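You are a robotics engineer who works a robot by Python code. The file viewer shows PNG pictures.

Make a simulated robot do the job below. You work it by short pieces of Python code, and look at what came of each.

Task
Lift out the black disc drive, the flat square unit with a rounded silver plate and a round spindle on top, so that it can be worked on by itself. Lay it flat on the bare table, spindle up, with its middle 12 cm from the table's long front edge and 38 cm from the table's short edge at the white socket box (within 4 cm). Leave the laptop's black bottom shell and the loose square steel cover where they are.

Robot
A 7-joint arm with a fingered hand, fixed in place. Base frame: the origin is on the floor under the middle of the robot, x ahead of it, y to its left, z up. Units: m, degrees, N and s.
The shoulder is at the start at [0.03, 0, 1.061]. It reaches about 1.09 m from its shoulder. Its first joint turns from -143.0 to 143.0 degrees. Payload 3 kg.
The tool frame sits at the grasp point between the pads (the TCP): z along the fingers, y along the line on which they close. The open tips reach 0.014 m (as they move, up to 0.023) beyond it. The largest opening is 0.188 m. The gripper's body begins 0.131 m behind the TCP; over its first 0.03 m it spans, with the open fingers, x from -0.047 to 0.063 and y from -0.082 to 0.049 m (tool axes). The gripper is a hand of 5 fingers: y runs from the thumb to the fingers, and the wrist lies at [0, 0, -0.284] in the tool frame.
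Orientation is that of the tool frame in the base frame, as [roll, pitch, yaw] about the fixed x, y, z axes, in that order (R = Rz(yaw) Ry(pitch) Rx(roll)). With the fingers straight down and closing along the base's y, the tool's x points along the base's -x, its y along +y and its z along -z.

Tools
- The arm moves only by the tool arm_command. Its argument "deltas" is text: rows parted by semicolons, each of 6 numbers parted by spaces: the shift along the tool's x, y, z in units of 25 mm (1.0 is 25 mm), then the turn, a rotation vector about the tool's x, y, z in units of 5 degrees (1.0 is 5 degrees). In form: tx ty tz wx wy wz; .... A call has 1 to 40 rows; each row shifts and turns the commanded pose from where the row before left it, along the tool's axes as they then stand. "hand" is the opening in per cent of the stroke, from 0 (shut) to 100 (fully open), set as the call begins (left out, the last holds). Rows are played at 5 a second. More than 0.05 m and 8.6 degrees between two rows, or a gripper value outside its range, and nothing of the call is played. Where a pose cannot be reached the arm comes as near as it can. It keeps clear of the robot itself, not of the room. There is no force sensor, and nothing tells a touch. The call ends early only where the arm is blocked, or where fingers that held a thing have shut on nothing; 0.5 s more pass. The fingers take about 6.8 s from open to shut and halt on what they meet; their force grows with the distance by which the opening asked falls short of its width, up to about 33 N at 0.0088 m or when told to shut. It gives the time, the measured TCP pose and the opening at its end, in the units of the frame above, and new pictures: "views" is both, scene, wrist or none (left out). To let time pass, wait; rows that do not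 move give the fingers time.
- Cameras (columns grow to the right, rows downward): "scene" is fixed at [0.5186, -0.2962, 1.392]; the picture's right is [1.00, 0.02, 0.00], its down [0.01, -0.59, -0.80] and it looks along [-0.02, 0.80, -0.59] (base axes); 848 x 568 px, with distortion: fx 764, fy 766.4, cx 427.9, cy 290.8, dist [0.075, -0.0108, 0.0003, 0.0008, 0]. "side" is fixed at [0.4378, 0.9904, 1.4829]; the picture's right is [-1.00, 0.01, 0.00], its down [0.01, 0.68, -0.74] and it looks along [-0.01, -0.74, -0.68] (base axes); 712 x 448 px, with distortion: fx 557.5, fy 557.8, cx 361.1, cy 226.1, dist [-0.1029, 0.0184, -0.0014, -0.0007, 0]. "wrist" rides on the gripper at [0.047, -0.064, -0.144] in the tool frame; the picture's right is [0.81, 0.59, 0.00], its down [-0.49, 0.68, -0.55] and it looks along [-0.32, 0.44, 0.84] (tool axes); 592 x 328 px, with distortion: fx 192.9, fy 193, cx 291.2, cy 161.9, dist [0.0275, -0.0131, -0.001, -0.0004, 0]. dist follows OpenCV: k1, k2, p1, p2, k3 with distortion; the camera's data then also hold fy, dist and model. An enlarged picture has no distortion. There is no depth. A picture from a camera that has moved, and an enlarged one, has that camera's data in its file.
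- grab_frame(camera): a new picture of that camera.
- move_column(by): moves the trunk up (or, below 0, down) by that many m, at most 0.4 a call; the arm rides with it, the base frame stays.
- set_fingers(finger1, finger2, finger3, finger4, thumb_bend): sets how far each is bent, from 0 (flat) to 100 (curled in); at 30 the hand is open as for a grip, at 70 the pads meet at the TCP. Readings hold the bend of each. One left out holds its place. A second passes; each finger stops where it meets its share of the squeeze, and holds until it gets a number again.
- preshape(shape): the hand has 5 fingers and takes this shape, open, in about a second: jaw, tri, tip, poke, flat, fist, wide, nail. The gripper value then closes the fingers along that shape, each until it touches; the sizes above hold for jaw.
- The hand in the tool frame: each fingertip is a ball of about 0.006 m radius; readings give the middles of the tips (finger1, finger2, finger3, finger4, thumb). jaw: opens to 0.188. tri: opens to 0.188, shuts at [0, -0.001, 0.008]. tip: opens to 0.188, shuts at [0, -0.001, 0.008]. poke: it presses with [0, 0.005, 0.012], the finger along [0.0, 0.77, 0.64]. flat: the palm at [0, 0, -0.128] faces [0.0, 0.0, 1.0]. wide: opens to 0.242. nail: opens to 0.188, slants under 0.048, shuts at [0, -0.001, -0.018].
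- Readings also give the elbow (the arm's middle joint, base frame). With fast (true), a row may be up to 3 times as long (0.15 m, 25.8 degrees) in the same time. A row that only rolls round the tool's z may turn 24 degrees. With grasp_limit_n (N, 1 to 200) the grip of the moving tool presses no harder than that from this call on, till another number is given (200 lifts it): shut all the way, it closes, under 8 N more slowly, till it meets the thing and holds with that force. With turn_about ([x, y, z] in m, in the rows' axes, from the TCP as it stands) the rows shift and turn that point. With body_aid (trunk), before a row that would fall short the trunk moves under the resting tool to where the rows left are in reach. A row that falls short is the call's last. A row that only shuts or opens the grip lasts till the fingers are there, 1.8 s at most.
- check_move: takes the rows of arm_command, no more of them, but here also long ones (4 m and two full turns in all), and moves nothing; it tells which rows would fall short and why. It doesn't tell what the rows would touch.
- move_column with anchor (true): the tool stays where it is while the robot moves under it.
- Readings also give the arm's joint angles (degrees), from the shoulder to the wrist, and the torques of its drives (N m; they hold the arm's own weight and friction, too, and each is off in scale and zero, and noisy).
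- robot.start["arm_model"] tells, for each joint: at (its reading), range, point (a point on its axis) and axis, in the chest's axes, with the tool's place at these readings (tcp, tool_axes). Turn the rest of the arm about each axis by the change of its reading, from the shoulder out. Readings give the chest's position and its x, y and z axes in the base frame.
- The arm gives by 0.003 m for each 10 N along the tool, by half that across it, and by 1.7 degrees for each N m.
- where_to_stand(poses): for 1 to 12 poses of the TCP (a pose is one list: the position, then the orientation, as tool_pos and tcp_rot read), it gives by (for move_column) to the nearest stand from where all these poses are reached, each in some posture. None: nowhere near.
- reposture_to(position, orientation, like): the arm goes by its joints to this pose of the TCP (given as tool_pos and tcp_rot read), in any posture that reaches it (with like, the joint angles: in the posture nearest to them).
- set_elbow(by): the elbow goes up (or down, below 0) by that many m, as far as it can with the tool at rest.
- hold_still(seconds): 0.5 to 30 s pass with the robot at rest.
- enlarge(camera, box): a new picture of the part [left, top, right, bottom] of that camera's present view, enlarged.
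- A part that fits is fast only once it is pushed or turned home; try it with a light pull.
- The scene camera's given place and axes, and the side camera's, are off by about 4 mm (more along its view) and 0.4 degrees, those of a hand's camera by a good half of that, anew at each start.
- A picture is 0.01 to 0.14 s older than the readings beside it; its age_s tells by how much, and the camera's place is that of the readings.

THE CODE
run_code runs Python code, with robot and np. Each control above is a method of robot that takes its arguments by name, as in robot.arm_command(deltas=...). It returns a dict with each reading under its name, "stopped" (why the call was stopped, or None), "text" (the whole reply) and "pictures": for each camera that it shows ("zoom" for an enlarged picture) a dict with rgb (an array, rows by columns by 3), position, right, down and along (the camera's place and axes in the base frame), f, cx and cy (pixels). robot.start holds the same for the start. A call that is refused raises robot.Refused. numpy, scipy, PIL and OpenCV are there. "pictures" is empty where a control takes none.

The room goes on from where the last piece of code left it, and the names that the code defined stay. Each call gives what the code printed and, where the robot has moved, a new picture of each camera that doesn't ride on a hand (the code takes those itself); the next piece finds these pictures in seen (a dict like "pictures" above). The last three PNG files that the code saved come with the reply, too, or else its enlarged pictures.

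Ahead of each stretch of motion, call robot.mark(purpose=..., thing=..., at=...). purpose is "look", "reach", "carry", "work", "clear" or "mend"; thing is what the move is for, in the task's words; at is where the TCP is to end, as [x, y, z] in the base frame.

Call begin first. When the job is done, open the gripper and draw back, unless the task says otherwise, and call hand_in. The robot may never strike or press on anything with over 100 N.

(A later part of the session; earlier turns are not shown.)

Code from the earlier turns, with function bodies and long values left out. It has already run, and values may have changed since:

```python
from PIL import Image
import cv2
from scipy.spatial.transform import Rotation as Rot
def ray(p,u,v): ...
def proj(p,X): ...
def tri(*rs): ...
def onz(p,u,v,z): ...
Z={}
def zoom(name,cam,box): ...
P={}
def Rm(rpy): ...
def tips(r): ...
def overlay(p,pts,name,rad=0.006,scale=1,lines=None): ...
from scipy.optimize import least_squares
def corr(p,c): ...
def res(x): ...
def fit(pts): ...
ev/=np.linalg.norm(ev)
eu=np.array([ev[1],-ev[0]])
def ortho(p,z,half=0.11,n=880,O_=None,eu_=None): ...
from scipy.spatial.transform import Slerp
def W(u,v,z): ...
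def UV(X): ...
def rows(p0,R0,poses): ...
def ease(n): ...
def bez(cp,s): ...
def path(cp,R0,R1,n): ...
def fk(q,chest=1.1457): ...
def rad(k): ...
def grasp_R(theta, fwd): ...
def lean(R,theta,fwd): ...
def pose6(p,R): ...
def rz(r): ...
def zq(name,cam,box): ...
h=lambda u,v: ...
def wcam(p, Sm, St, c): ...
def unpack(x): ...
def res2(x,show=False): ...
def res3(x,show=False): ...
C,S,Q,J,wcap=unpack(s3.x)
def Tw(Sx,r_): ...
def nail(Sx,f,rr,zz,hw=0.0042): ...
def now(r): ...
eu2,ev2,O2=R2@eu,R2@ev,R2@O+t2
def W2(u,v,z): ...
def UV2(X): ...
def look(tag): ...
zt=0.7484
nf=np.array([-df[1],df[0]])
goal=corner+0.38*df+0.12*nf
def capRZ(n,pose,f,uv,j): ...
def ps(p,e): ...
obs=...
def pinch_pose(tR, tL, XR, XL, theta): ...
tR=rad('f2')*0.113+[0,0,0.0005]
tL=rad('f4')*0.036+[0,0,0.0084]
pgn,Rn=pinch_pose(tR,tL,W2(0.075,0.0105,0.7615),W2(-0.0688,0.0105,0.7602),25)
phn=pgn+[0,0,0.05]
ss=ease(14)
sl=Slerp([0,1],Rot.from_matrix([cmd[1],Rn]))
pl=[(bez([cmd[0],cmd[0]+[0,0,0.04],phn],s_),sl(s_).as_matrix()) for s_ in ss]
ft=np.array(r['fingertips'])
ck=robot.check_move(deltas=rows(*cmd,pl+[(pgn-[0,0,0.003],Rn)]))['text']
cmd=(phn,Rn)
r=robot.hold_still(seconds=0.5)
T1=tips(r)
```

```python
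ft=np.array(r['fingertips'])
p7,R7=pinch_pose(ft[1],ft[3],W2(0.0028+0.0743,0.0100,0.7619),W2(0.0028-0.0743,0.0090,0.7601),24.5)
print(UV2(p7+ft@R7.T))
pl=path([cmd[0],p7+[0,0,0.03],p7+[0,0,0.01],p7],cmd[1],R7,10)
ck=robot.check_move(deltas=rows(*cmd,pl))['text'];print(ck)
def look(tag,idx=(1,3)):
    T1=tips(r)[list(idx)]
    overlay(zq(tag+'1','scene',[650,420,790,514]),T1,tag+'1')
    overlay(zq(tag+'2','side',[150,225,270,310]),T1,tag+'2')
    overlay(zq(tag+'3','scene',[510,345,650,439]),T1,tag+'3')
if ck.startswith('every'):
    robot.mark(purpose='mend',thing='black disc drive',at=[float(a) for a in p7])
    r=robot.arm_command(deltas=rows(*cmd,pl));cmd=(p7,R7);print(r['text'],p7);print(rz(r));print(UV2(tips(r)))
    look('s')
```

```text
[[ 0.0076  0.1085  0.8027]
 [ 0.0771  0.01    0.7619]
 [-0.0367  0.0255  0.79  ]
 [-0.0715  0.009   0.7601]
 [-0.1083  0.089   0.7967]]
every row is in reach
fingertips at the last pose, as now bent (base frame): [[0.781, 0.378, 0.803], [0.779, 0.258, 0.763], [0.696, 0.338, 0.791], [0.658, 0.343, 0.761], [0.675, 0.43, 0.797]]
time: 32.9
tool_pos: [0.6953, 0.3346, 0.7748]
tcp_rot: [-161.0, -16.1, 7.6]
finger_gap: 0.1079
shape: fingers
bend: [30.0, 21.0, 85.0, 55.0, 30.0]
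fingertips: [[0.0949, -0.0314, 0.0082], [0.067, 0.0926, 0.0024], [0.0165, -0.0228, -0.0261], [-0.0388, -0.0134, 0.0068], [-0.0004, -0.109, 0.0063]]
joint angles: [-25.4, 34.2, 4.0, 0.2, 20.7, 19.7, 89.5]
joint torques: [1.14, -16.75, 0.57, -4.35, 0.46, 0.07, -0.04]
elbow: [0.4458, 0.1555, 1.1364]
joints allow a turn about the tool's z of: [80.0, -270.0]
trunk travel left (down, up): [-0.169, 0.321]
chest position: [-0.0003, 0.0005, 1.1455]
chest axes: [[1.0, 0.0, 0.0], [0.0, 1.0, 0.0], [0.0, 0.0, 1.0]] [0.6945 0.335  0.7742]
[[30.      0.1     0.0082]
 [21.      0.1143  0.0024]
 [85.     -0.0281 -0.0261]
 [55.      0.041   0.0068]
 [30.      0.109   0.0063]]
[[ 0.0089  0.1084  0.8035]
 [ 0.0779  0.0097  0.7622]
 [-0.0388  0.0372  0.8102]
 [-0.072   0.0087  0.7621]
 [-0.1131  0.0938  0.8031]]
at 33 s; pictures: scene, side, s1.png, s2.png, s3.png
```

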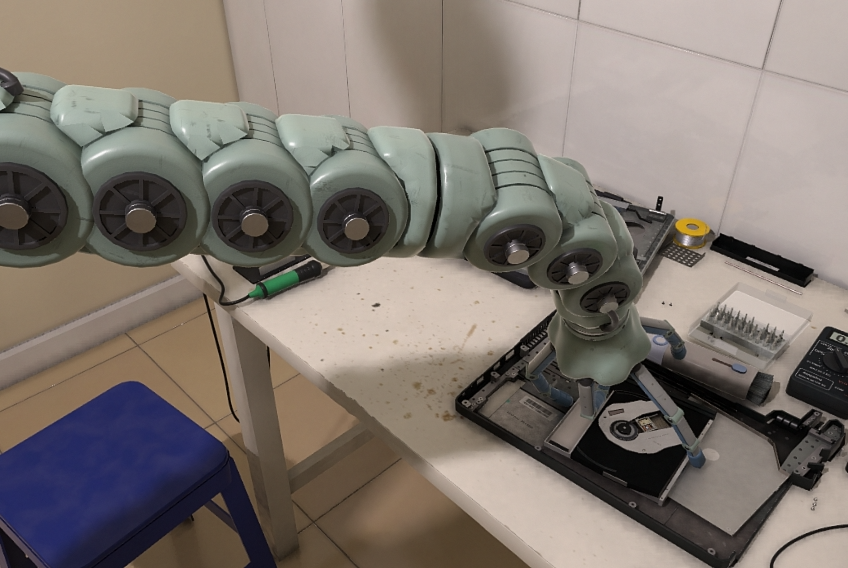

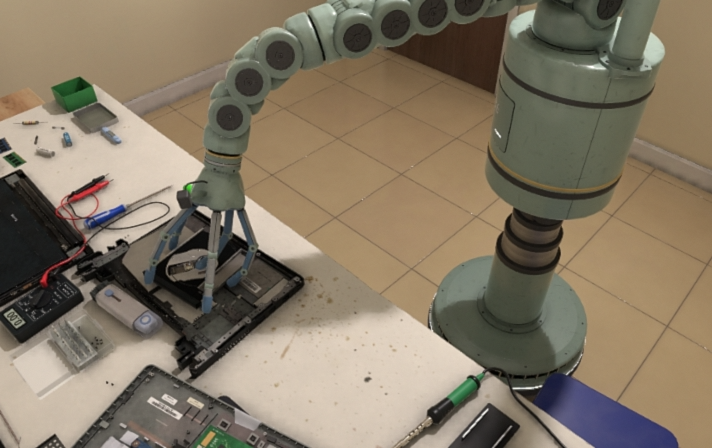

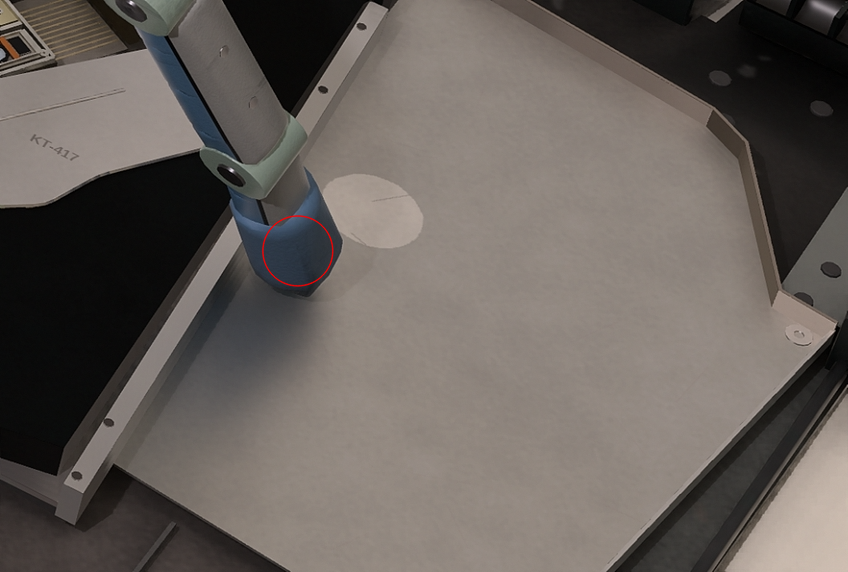

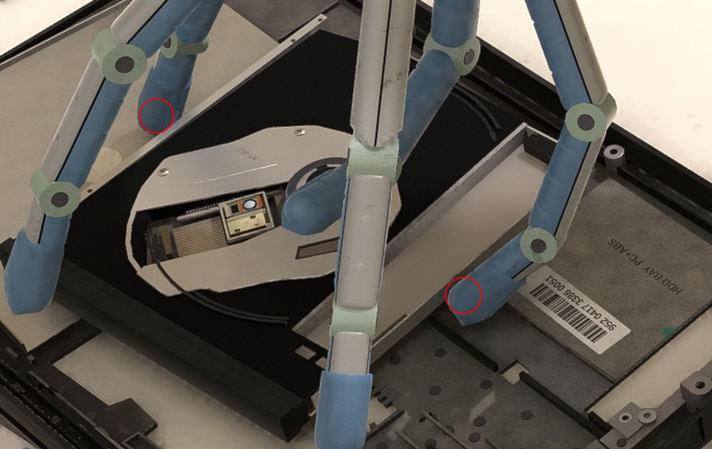

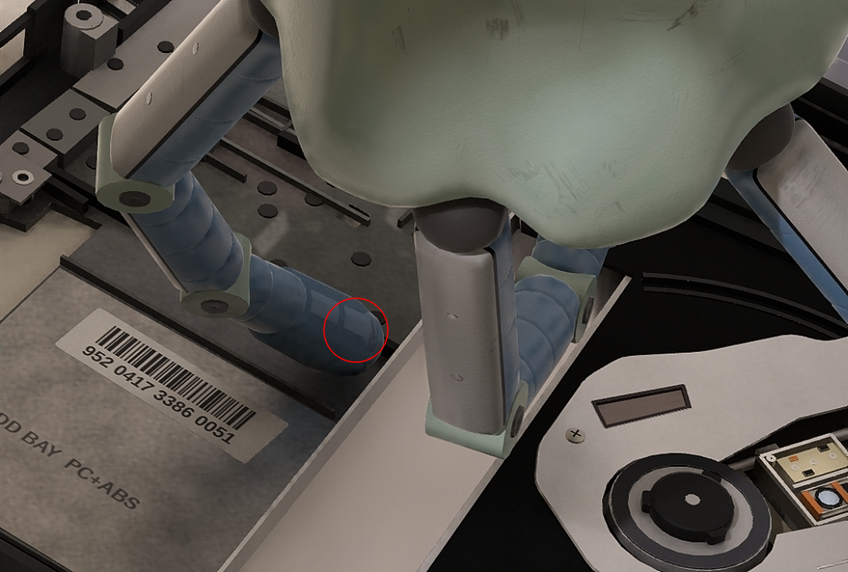

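```python
zq('s4','side',[175,245,293,319])
a=Z['s3']['rgb'][230:430,220:460];b=Z['s4']['rgb'][130:330,230:470]
g=lambda im:(255*(im/255.)**0.6).astype(np.uint8)
Image.fromarray(cv2.resize(g(np.hstack([a,b])),None,fx=3,fy=3,interpolation=cv2.INTER_CUBIC)).save('o1.png')
po=now(r)
for n,m,d in(('s2',(585,123),(538,246)),('s3',(134,199),(214,306))):print(capRZ(n,po,'f4',m,0),capRZ(n,po,'f4',d,1))
print(capRZ('s1',po,'f2',(130,8),0),capRZ('s1',po,'f2',(231,174),1),capRZ('s2',po,'f2',(169,45),1))
print(capRZ('s2',po,'f1',(123,64),0),capRZ('s2',po,'f1',(60,199),1))
wz=robot.enlarge(camera='wrist',box=[170,90,420,240])['pictures']['zoom'];Image.fromarray(wz['rgb']).resize((1184,656),Image.BICUBIC).save('wz.png')
```

```text
[ 73.3759 -67.7911] [ 64.3813 -20.4142]
[ 73.2217 -68.0041] [ 64.346  -20.3066]
[ 83.8379 -75.685 ] [103.8939 -31.4247] [101.0334 -31.9027]
[ 79.9184 -73.2639] [ 94.7038 -27.3194]
at 33 s; pictures: o1.png, wz.png
```

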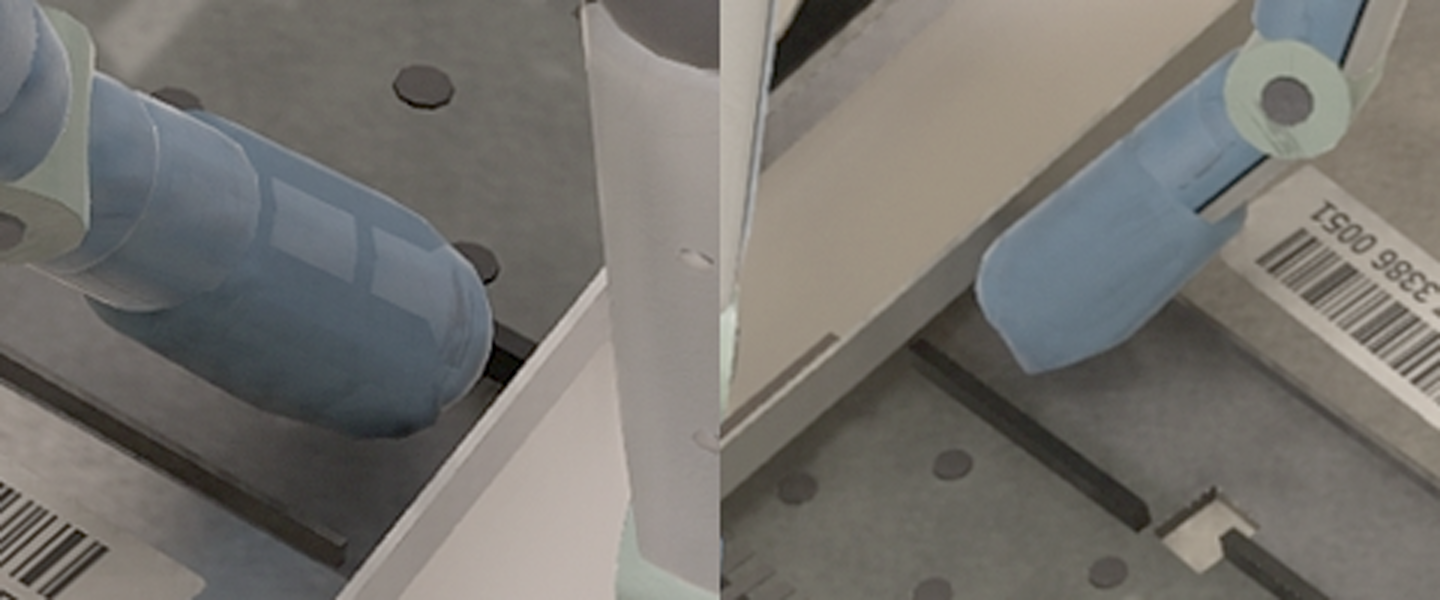

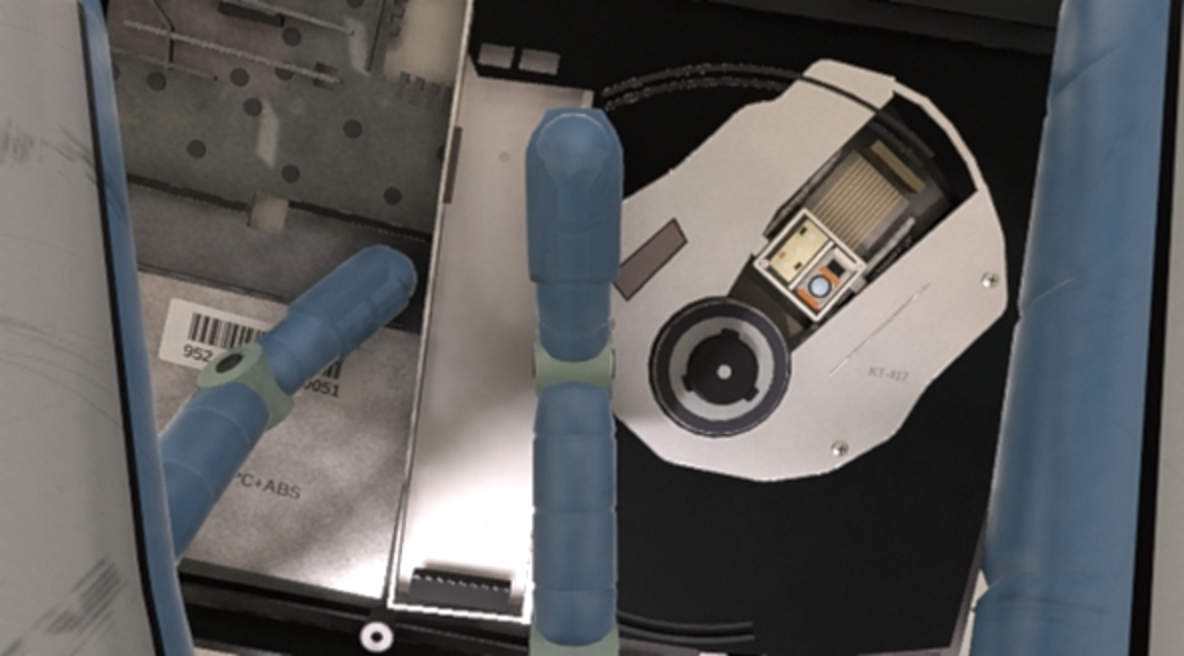

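```python
X,e=tri(ray(Q['s3'],348.3,341.7),ray(Q['s4'],336.7,226.7));print('f4 ball',UV2(X),e)
X,e=tri(ray(Q['s3'],220+437/3,230+422/3),ray(Q['s4'],230+310/3,130+374/3));print('nail (two corners)',UV2(X),e)
for z in(0.7505,0.7515,0.7525):print(UV2(onz(Q['s3'],220+400/3,230+436/3,z)))
for z in(0.761,0.762,0.763):print('wall top',UV2(onz(Q['s3'],220+607/3,230+268/3,z)),UV2(onz(Q['s3'],220+335/3,230+595/3,z)),UV2(onz(Q['s4'],230+2/3,130+440/3,z)),UV2(onz(Q['s4'],230+500/3,130+5/3,z)))
X,e=tri(ray(Q['s1'],293,256),ray(Q['s2'],158,116));print('f2 ball',UV2(X),e)
```

```text
f4 ball [[-0.0726  0.0083  0.7589]] [np.float64(0.00025972006361302133), np.float64(0.0002597200636128663)]
nail (two corners) [[-0.071   0.0118  0.749 ]] [np.float64(0.0008700523588617052), np.float64(0.000870052358861516)]
[[-0.0711  0.0087  0.7505]]
[[-0.0707  0.0078  0.7515]]
[[-0.0703  0.0068  0.7525]]
wall top [[-0.0636  0.0196  0.761 ]] [[-0.0635 -0.0155  0.761 ]] [[-0.0626  0.0408  0.761 ]] [[-0.0616 -0.0282  0.761 ]]
wall top [[-0.0632  0.0186  0.762 ]] [[-0.0631 -0.0165  0.762 ]] [[-0.0634  0.0413  0.762 ]] [[-0.0624 -0.0276  0.762 ]]
wall top [[-0.0628  0.0177  0.763 ]] [[-0.0627 -0.0174  0.763 ]] [[-0.0642  0.0418  0.763 ]] [[-0.0632 -0.027   0.763 ]]
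f2 ball [[0.0778 0.0091 0.7614]] [np.float64(0.00022458131387626833), np.float64(0.00022458131387639234)]
at 33 s; pictures: none, as the robot has not moved
```

```python
r=robot.set_fingers(finger2=27,finger4=60);print(r['tool_pos'],r['joint torques']);print(rz(r)[[1,3]]);print(UV2(tips(r))[[1,3]])
r=robot.hold_still(seconds=1.0);print(r['text']);print(rz(r)[[1,3]]);print(UV2(tips(r))[[1,3]])
look('u')
```

```text
[0.6943, 0.3346, 0.7751] [1.1, -13.76, 0.85, -2.95, 0.22, -0.18, 0.05]
[[23.      0.111   0.0026]
 [57.      0.0349  0.0104]]
[[ 0.0737  0.0091  0.7623]
 [-0.0672  0.0118  0.7599]]
time: 34.8
tool_pos: [0.6943, 0.3347, 0.7749]
tcp_rot: [-161.0, -16.1, 7.7]
finger_gap: 0.1079
shape: fingers
bend: [30.0, 23.0, 85.0, 58.0, 30.0]
fingertips: [[0.0949, -0.0314, 0.0082], [0.0657, 0.0895, 0.0023], [0.0165, -0.0228, -0.0261], [-0.0329, -0.0111, 0.0092], [-0.0004, -0.109, 0.0063]]
joint angles: [-25.5, 34.1, 4.0, 0.3, 20.7, 19.7, 89.5]
joint torques: [1.48, -13.7, 1.51, -2.88, 0.1, -0.1, -0.02]
elbow: [0.444, 0.1568, 1.1402]
trunk travel left (down, up): [-0.169, 0.321]
chest position: [-0.0005, 0.0005, 1.1455]
chest axes: [[1.0, 0.0, 0.0001], [0.0, 1.0, 0.0], [-0.0001, 0.0, 1.0]]
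[[23.      0.111   0.0023]
 [58.      0.0347  0.0092]]
[[ 0.0739  0.0105  0.763 ]
 [-0.0671  0.0116  0.7609]]
at 35 s; pictures: scene, side, u1.png, u2.png, u3.png
```

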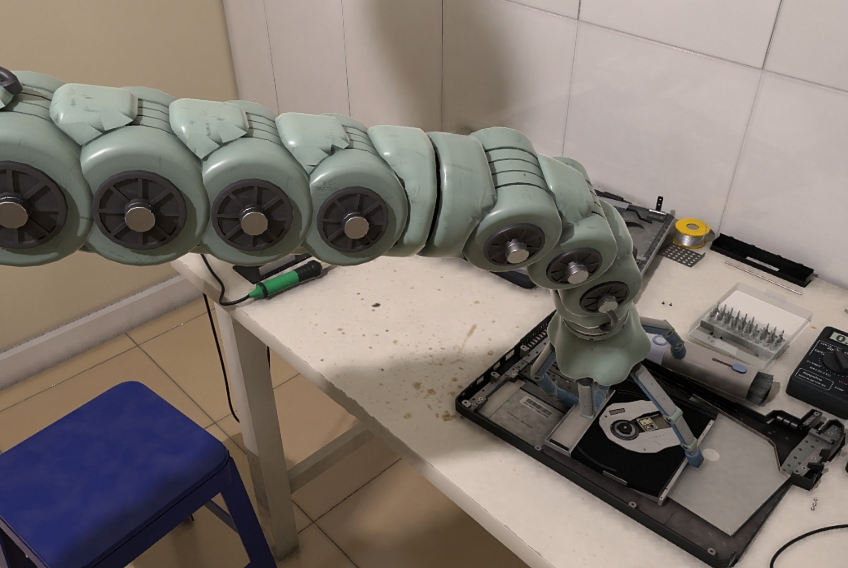

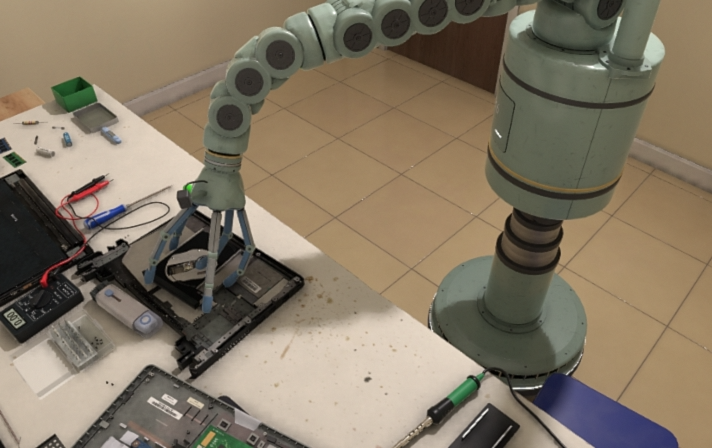

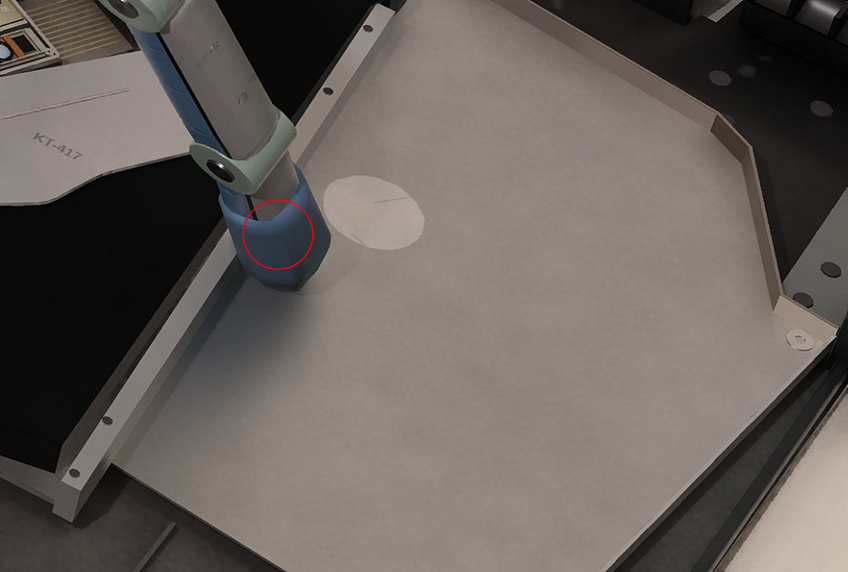

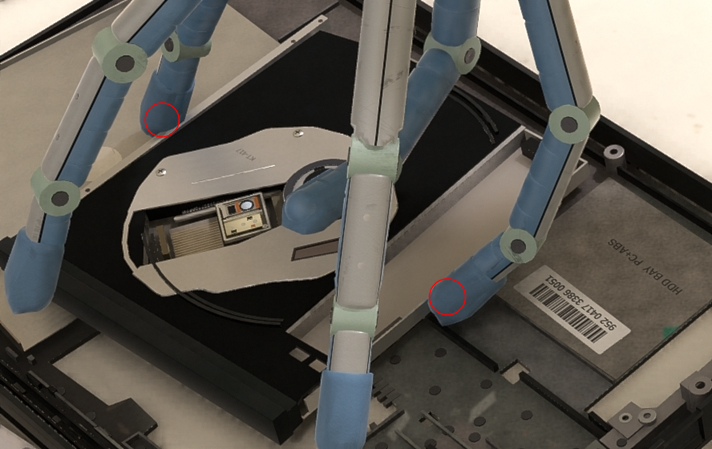

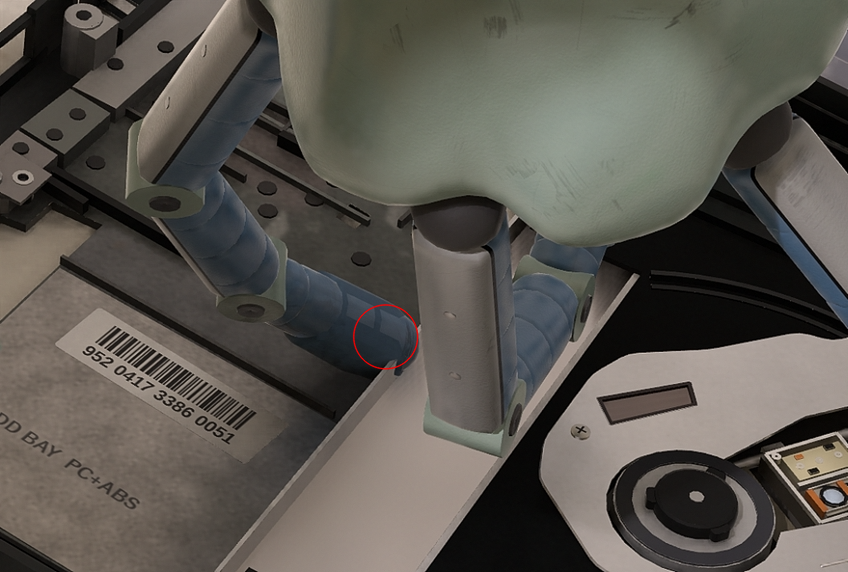

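```python
cen_t=cmd[1].T@(W2(0.0035,0.0105,0.7545)-cmd[0])
Rp=Rot.from_rotvec([0,0,np.arctan2(nf[1],nf[0])-np.arctan2(ev2[1],ev2[0])+np.radians(0.7)]).as_matrix()@cmd[1]
pp=np.r_[goal,zt]-Rp@cen_t;print(pp)
robot.mark(purpose='carry',thing='black disc drive',at=[float(a) for a in pp])
p8=cmd[0]+[0,0,0.009]
r=robot.arm_command(deltas=rows(*cmd,path([cmd[0],p8],R7,R7,5)));cmd=(p8,R7);print(r['text']);print(rz(r)[[1,3]]);print(UV2(tips(r))[[1,3]])
look('v')
```

```text
[0.4332 0.5112 0.7681]
time: 36.2
tool_pos: [0.6947, 0.335, 0.7845]
tcp_rot: [-160.9, -16.0, 7.7]
finger_gap: 0.1079
shape: fingers
bend: [30.0, 23.0, 85.0, 58.0, 30.0]
fingertips: [[0.0949, -0.0314, 0.0082], [0.0657, 0.0895, 0.0023], [0.0165, -0.0228, -0.0261], [-0.0326, -0.011, 0.0086], [-0.0004, -0.109, 0.0063]]
joint angles: [-25.4, 33.5, 4.1, 0.9, 20.7, 19.5, 89.2]
joint torques: [0.98, -18.41, 0.93, -5.95, 0.4, -0.61, 0.01]
elbow: [0.4485, 0.1581, 1.1473]
joints allow a turn about the tool's z of: [80.0, -270.0]
trunk travel left (down, up): [-0.169, 0.321]
chest position: [-0.0004, 0.0005, 1.1455]
chest axes: [[1.0, 0.0, 0.0], [0.0, 1.0, 0.0], [0.0, 0.0, 1.0]]
[[23.      0.111   0.0023]
 [58.      0.0344  0.0086]]
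[[ 0.074   0.011   0.7724]
 [-0.0667  0.0119  0.7712]]
at 36 s; pictures: scene, side, v1.png, v2.png, v3.png
```

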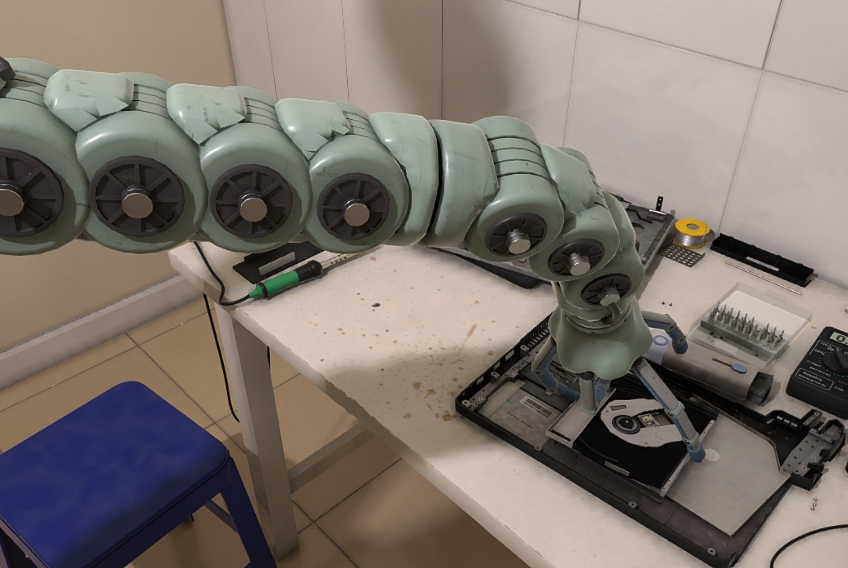

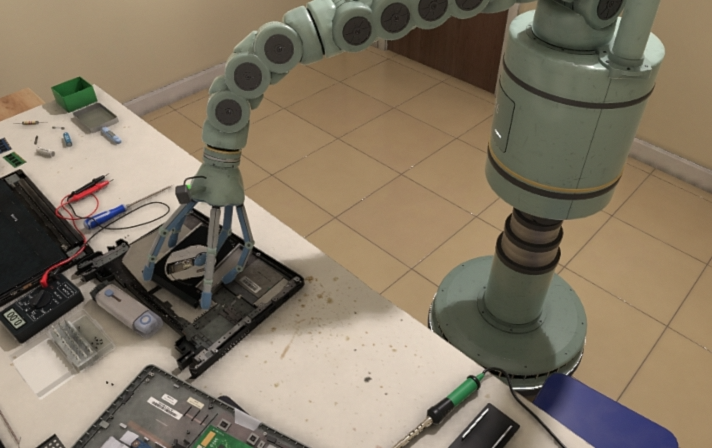

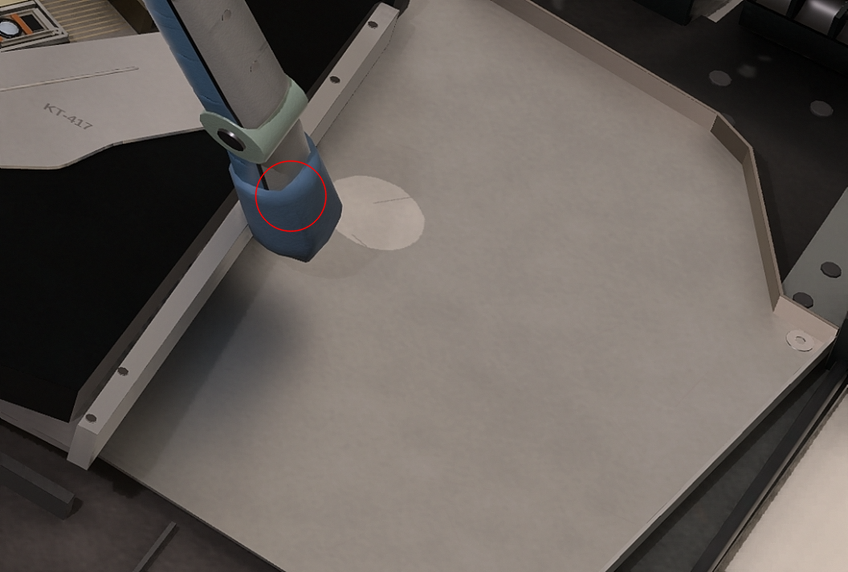

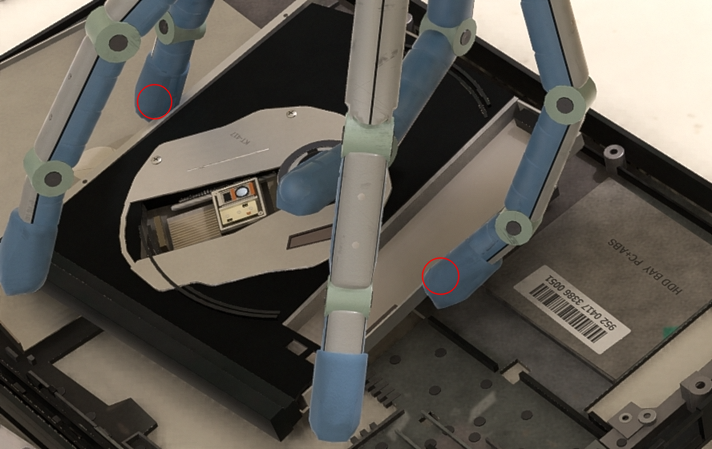

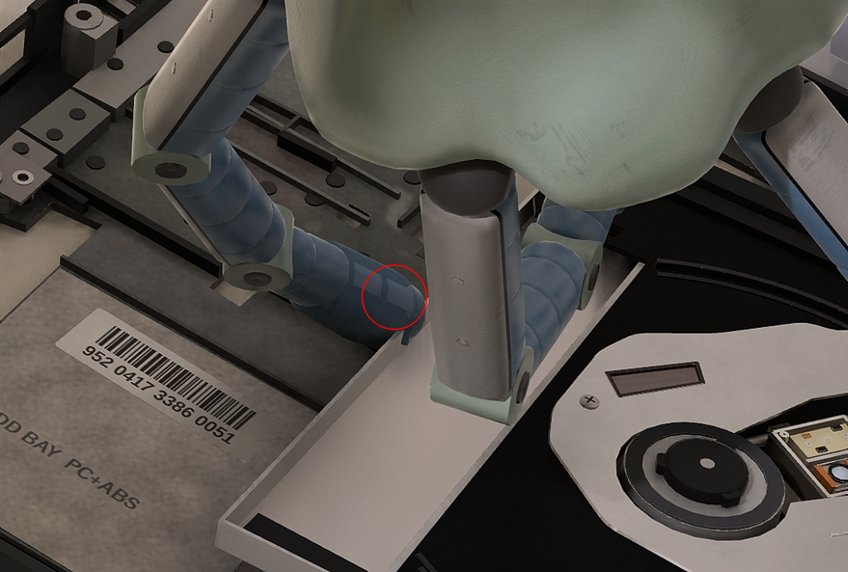

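```python
def drive_pose(ob):
    c=P['spindle']
    def f(x):
        R=Rot.from_rotvec(x[3:]).as_matrix();o=[]
        for k,n,uv in ob:
            X=c+x[:3]+R@(P[k]-c);a,d=ray(Q[n],*uv);o+=list(np.cross(X-a,d))
        return np.array(o)*1000
    s_=least_squares(f,np.zeros(6));R=Rot.from_rotvec(s_.x[3:]).as_matrix()
    print('rms mm',np.sqrt(np.mean(s_.fun**2)*3))
    return (lambda X:c+s_.x[:3]+(np.atleast_2d(X)-c)@R.T),R
D,RD=drive_pose([('h1','v1',(91,418)),('h2','v1',(123,371)),('h3','v1',(334,79)),('h4','v1',(373,24)),('spindle','v3',(707,464)),('s1','v3',(589,401)),('s2','v2',(292,113)),('s3','v2',(157,160)),('h3','v2',(84,181))])
cs_=np.array([W(-0.063,-0.063,0.7545),W(0.069,-0.061,0.7545),W(0.068,0.085,0.7545),W(-0.065,0.081,0.7545),W(0.069,0.011,0.7625),W(-0.063,0.011,0.762)])
print(UV2(D(cs_)));print('pitch',np.degrees(np.arcsin((RD@np.r_[ev,0])[2])),'roll',np.degrees(np.arcsin((RD@np.r_[eu,0])[2])))
Du,RDu=drive_pose([('h1','u1',(75,473)),('h2','u1',(107,420.5)),('h3','u1',(328,91)),('h4','u1',(368,29)),('spindle','u3',(697,496)),('s1','u3',(580,431)),('s2','u2',(298,133)),('s3','u2',(160,172))])
print(UV2(Du(cs_)))
po=now(r)
print('f3 joints',capRZ('v3',po,'f3',(523,387),0),capRZ('v3',po,'f3',(596,271),1),capRZ('v2',po,'f3',(465,38),0))
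for rr,zz in((30,8.3),(20,8.3),(12,8.3),(6,8),(0,0),(-9,-13),(35,-13),(45,-17)):print(rr,zz,UV2(po[0]+po[1]@(rad('f3')*rr/1000+[0,0,zz/1000])))
```

```text
rms mm 0.21989006070952968
[[-0.0633 -0.0609  0.7686]
 [ 0.0687 -0.0616  0.7688]
 [ 0.0707  0.0837  0.755 ]
 [-0.0623  0.0825  0.7551]
 [ 0.0702  0.0108  0.77  ]
 [-0.0618  0.0135  0.7692]]
pitch -5.400027501791259 roll 0.1340502567389562
rms mm 0.20045437308183758
[[-0.0635 -0.0605  0.7545]
 [ 0.0685 -0.0607  0.7544]
 [ 0.0699  0.0853  0.7543]
 [-0.0631  0.0836  0.7544]
 [ 0.0697  0.0113  0.7624]
 [-0.0623  0.0135  0.7619]]
f3 joints [ 46.7892 -62.0137] [  9.0117 -28.451 ] [ 45.7653 -58.5324]
30 8.3 [[-0.031  -0.0005  0.7645]]
20 8.3 [[-0.0327  0.0085  0.7686]]
12 8.3 [[-0.034   0.0156  0.772 ]]
6 8 [[-0.035   0.0209  0.7747]]
0 0 [[-0.0357  0.0229  0.7845]]
-9 -13 [[-0.0368  0.0255  0.8001]]
35 -13 [[-0.0295 -0.0138  0.7817]]
45 -17 [[-0.0277 -0.0244  0.7812]]
at 36 s; pictures: none, as the robot has not moved
```

```python
r=robot.set_fingers(finger3=72.3);print(r['text']);print(rz(r)[1:4]);print(UV2(tips(r))[1:4])
look('x',(1,2,3))
```

```text
time: 37.0
tool_pos: [0.6948, 0.335, 0.7842]
tcp_rot: [-160.9, -16.0, 7.7]
finger_gap: 0.1077
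shape: fingers
bend: [30.0, 23.0, 77.0, 58.0, 30.0]
fingertips: [[0.0949, -0.0314, 0.0082], [0.0647, 0.09, 0.0036], [0.0063, -0.0081, -0.0079], [-0.0334, -0.0107, 0.0097], [-0.0004, -0.109, 0.0063]]
joint angles: [-25.4, 33.5, 4.1, 0.9, 20.7, 19.5, 89.2]
joint torques: [1.06, -18.83, 0.84, -5.73, 0.43, -0.53, -0.05]
elbow: [0.4467, 0.1541, 1.1478]
trunk travel left (down, up): [-0.169, 0.321]
chest position: [-0.0003, 0.0005, 1.1455]
chest axes: [[1.0, 0.0, -0.0001], [0.0, 1.0, 0.0], [0.0001, 0.0, 1.0]]
[[23.      0.1108  0.0036]
 [77.     -0.0103 -0.0079]
 [58.      0.0351  0.0097]]
[[ 0.0737  0.0106  0.7705]
 [-0.0367  0.0289  0.7957]
 [-0.067   0.0117  0.7695]]
at 37 s; pictures: scene, side, x1.png, x2.png, x3.png
```

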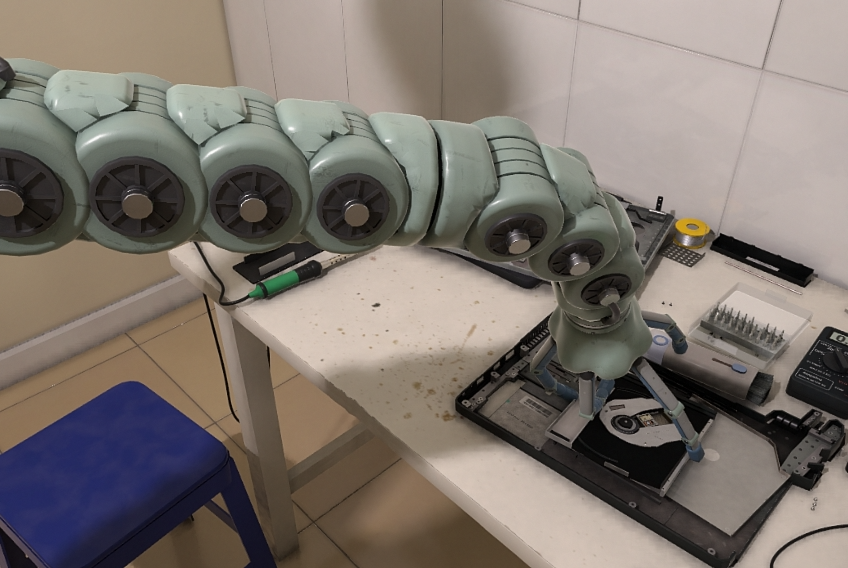

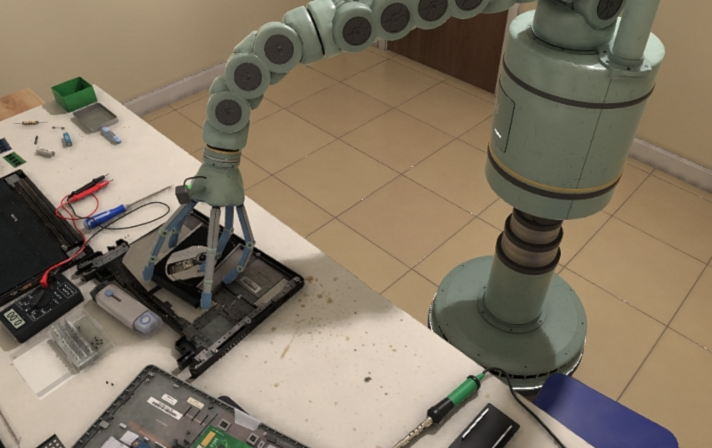

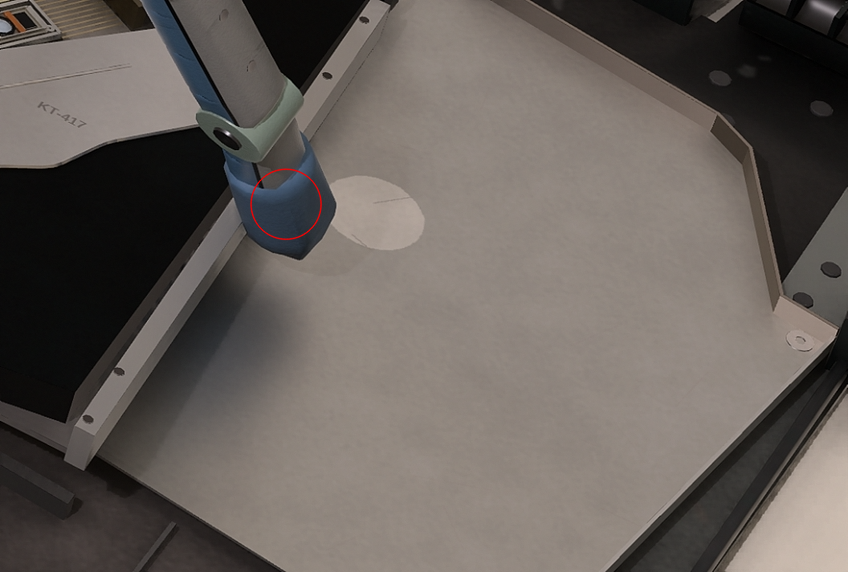

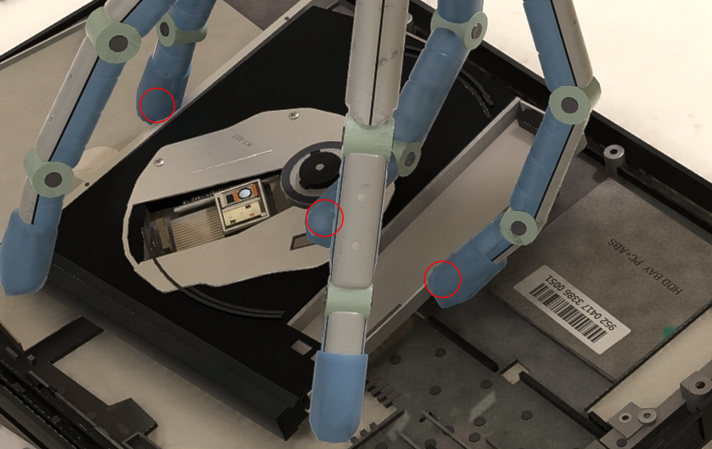

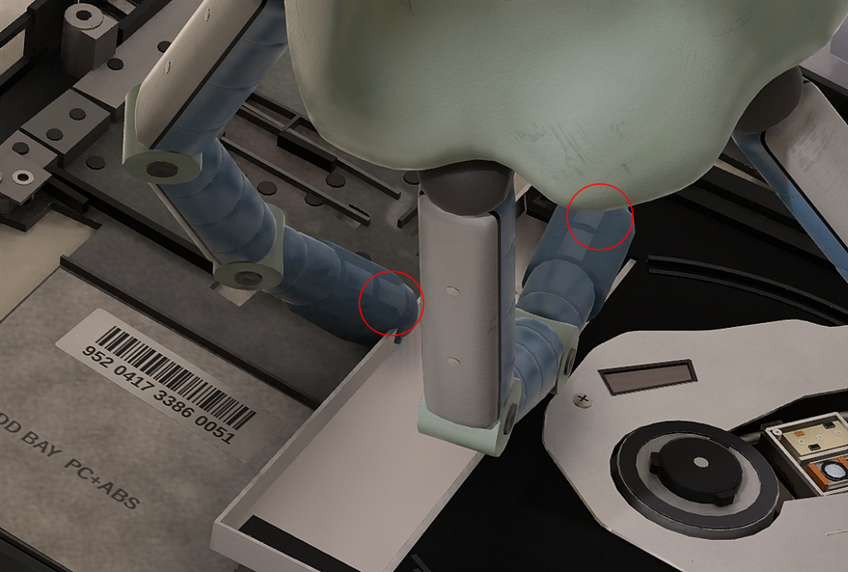

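```python
r=robot.hold_still(seconds=0.6);print(rz(r)[1:4]);print(UV2(tips(r))[1:4]);print(r['joint torques'])
look('y',(1,2,3))
ft=np.array(r['fingertips']);pin_t=(rad('f2')*0.111+[0,0,0.003]+rad('f4')*0.0347+[0,0,0.0093])/2
def pose_at(pin,extra,yaw=0):
    R=Rot.from_rotvec([0,0,yaw],degrees=True).as_matrix()@Rot.from_rotvec(np.r_[eu2,0]*extra,degrees=True).as_matrix()@R7
    return np.array(pin)-R@pin_t,R
pin0=cmd[0]+cmd[1]@pin_t;print(UV2(pin0))
yaw_g=np.degrees(np.arctan2(nf[1],nf[0])-np.arctan2(ev2[1],ev2[0]))
for ex in(15,20,25):
    pl=[pose_at(pin0,ex),pose_at(pin0+[0,0,0.05],ex),pose_at(np.r_[goal,0.82],ex,yaw_g),pose_at(np.r_[goal,0.756],ex,yaw_g),pose_at(np.r_[goal,0.756],ex-10,yaw_g),pose_at(np.r_[goal,0.87],0,yaw_g)]
    print(ex,robot.check_move(deltas=rows(*cmd,pl))['text'])
```

```text
[[23.      0.1108  0.0036]
 [76.     -0.0095 -0.0058]
 [58.      0.0351  0.0097]]
[[ 0.0737  0.0106  0.7705]
 [-0.0367  0.0291  0.7934]
 [-0.067   0.0117  0.7695]]
[1.05, -19.17, 0.83, -6.27, 0.45, -0.46, -0.05]
[[0.0035 0.0112 0.7698]]
15 would fall short: row 4, 5 (row 4: joint 3, 5 at its end (1 is at the shoulder); short by 0.056 m and 1.0 degrees; another posture of the arm reaches the last pose; with body_aid the robot looks for a place from which the rows are in reach)
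fingertips at the last pose, as now bent (base frame): [[0.526, 0.54, 0.912], [0.503, 0.424, 0.871], [0.437, 0.515, 0.893], [0.404, 0.525, 0.87], [0.429, 0.616, 0.912]]
20 would fall short: row 3, 4, 5, 6 (row 3: joint 3, 5 at its end (1 is at the shoulder); short by 0.077 m and 2.0 degrees; another posture of the arm reaches the last pose; with body_aid the robot looks for a place from which the rows are in reach)
fingertips at the last pose, as now bent (base frame): [[0.526, 0.54, 0.912], [0.503, 0.424, 0.871], [0.437, 0.515, 0.893], [0.404, 0.525, 0.87], [0.429, 0.616, 0.912]]
25 would fall short: row 3, 4, 5, 6 (row 3: joint 3, 5 at its end (1 is at the shoulder); short by 0.033 m and 2.0 degrees; another posture of the arm reaches the last pose; with body_aid the robot looks for a place from which the rows are in reach)
fingertips at the last pose, as now bent (base frame): [[0.526, 0.54, 0.912], [0.503, 0.424, 0.871], [0.437, 0.515, 0.893], [0.404, 0.525, 0.87], [0.429, 0.616, 0.912]]
at 38 s; pictures: scene, side, y1.png, y2.png, y3.png
```

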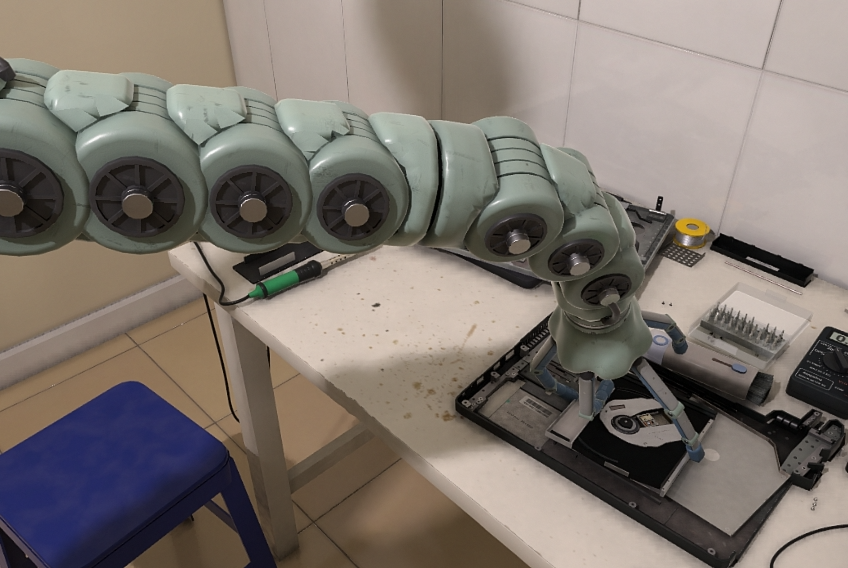

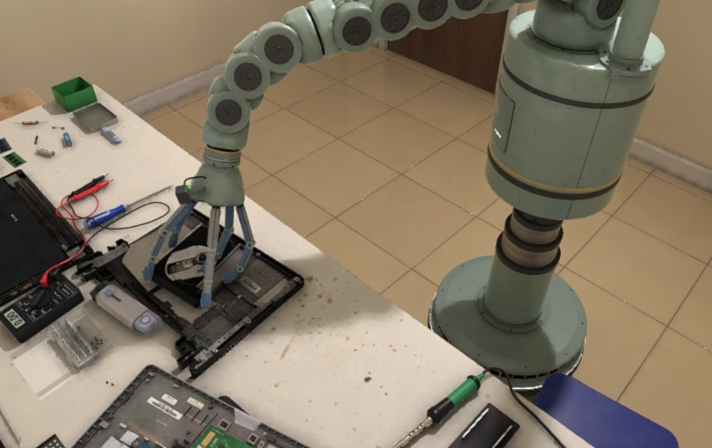

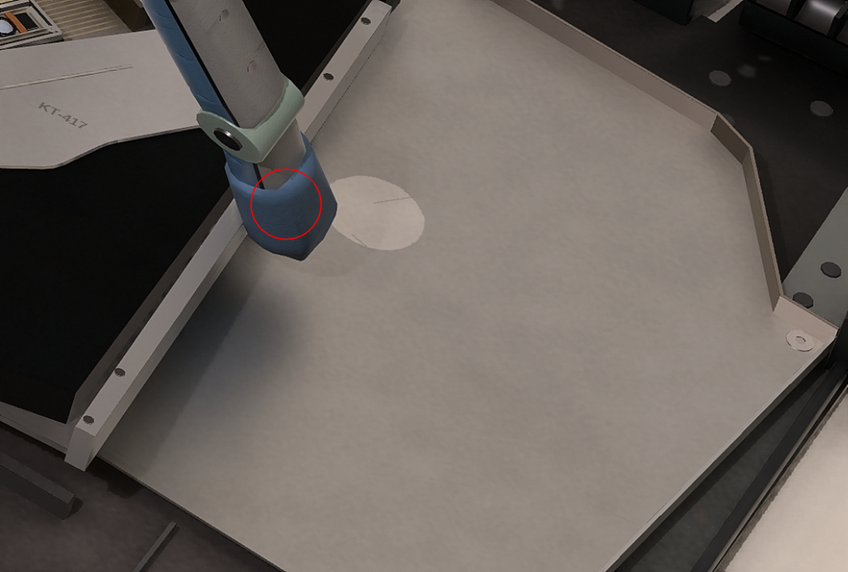

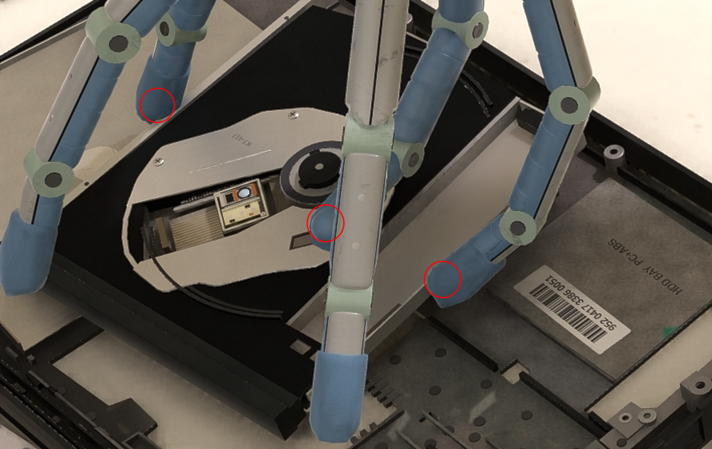

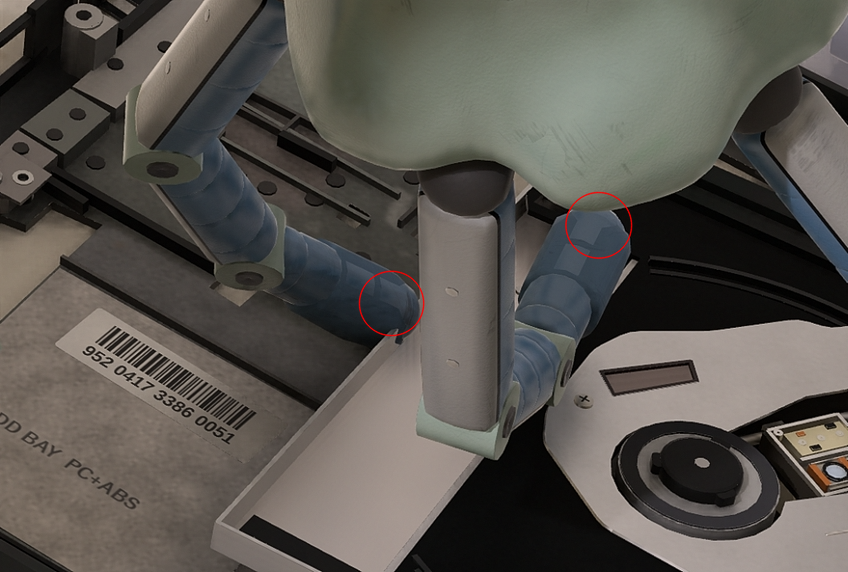

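```python
po=now(r)
mj=(capRZ('y3',po,'f3',(511,419),0)+capRZ('y2',po,'f3',(477,32),0))/2
print(capRZ('y3',po,'f3',(511,419),0),capRZ('y2',po,'f3',(477,32),0),capRZ('y3',po,'f3',(566,370),1),capRZ('y2',po,'f3',(413,162),1))
dj=(capRZ('y3',po,'f3',(566,370),1)+capRZ('y2',po,'f3',(413,162),1))/2
for j in(mj,dj):print(UV2(po[0]+po[1]@(rad('f3')*j[0]/1000+[0,0,j[1]/1000])))
for ex in(10,15,20,25):
  for yw in(-25,yaw_g,0,10,20,30,40):
    pl=[pose_at(pin0,ex),pose_at(pin0+[0,0,0.05],ex),pose_at(np.r_[goal,0.82],ex,yw),pose_at(np.r_[goal,0.765],ex,yw),pose_at(np.r_[goal,0.756],ex-10,yw)]
    print(ex,round(yw),robot.check_move(deltas=rows(*cmd,pl))['text'].split('\n')[0][:130])
```

```text
[ 53.1212 -63.2273] [ 52.6569 -59.0161] [ 26.7169 -24.2276] [ 25.8988 -18.6327]
[[-0.0248 -0.0498  0.8177]]
[[-0.0306 -0.0095  0.7927]]
10 -25 every row is in reach
10 -9 would fall short: row 5 (row 5: the arm can't take that pose from this posture; short by 0.004 m and 4.0 degrees; another posture 
10 0 would fall short: row 5 (row 5: the arm can't take that pose from this posture; short by 0.004 m and 3.0 degrees; another posture 
10 10 every row is in reach
10 20 every row is in reach
10 30 every row is in reach
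10 40 every row is in reach
15 -25 every row is in reach
15 -9 would fall short: row 4, 5 (row 4: joint 3, 5 at its end (1 is at the shoulder); short by 0.048 m and 1.0 degrees; another posture
15 0 would fall short: row 4 (row 4: joint 3, 5 at its end (1 is at the shoulder); short by 0.019 m and 1.0 degrees; another posture of
15 10 every row is in reach
15 20 every row is in reach
15 30 every row is in reach
15 40 every row is in reach
20 -25 would fall short: row 3, 4, 5 (row 3: joint 3, 5 at its end (1 is at the shoulder); short by 0.131 m and 11.0 degrees; another pos
20 -9 would fall short: row 3, 4, 5 (row 3: joint 3, 5 at its end (1 is at the shoulder); short by 0.077 m and 2.0 degrees; another post
20 0 every row is in reach
20 10 every row is in reach
20 20 every row is in reach
20 30 every row is in reach
20 40 every row is in reach
25 -25 would fall short: row 3, 4, 5 (row 3: joint 3, 5 at its end (1 is at the shoulder); short by 0.109 m and 9.0 degrees; another post
25 -9 would fall short: row 3, 4, 5 (row 3: joint 3, 5 at its end (1 is at the shoulder); short by 0.033 m and 2.0 degrees; another post
25 0 every row is in reach
25 10 every row is in reach
25 20 every row is in reach
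25 30 every row is in reach
25 40 every row is in reach
at 38 s; pictures: scene, side
```

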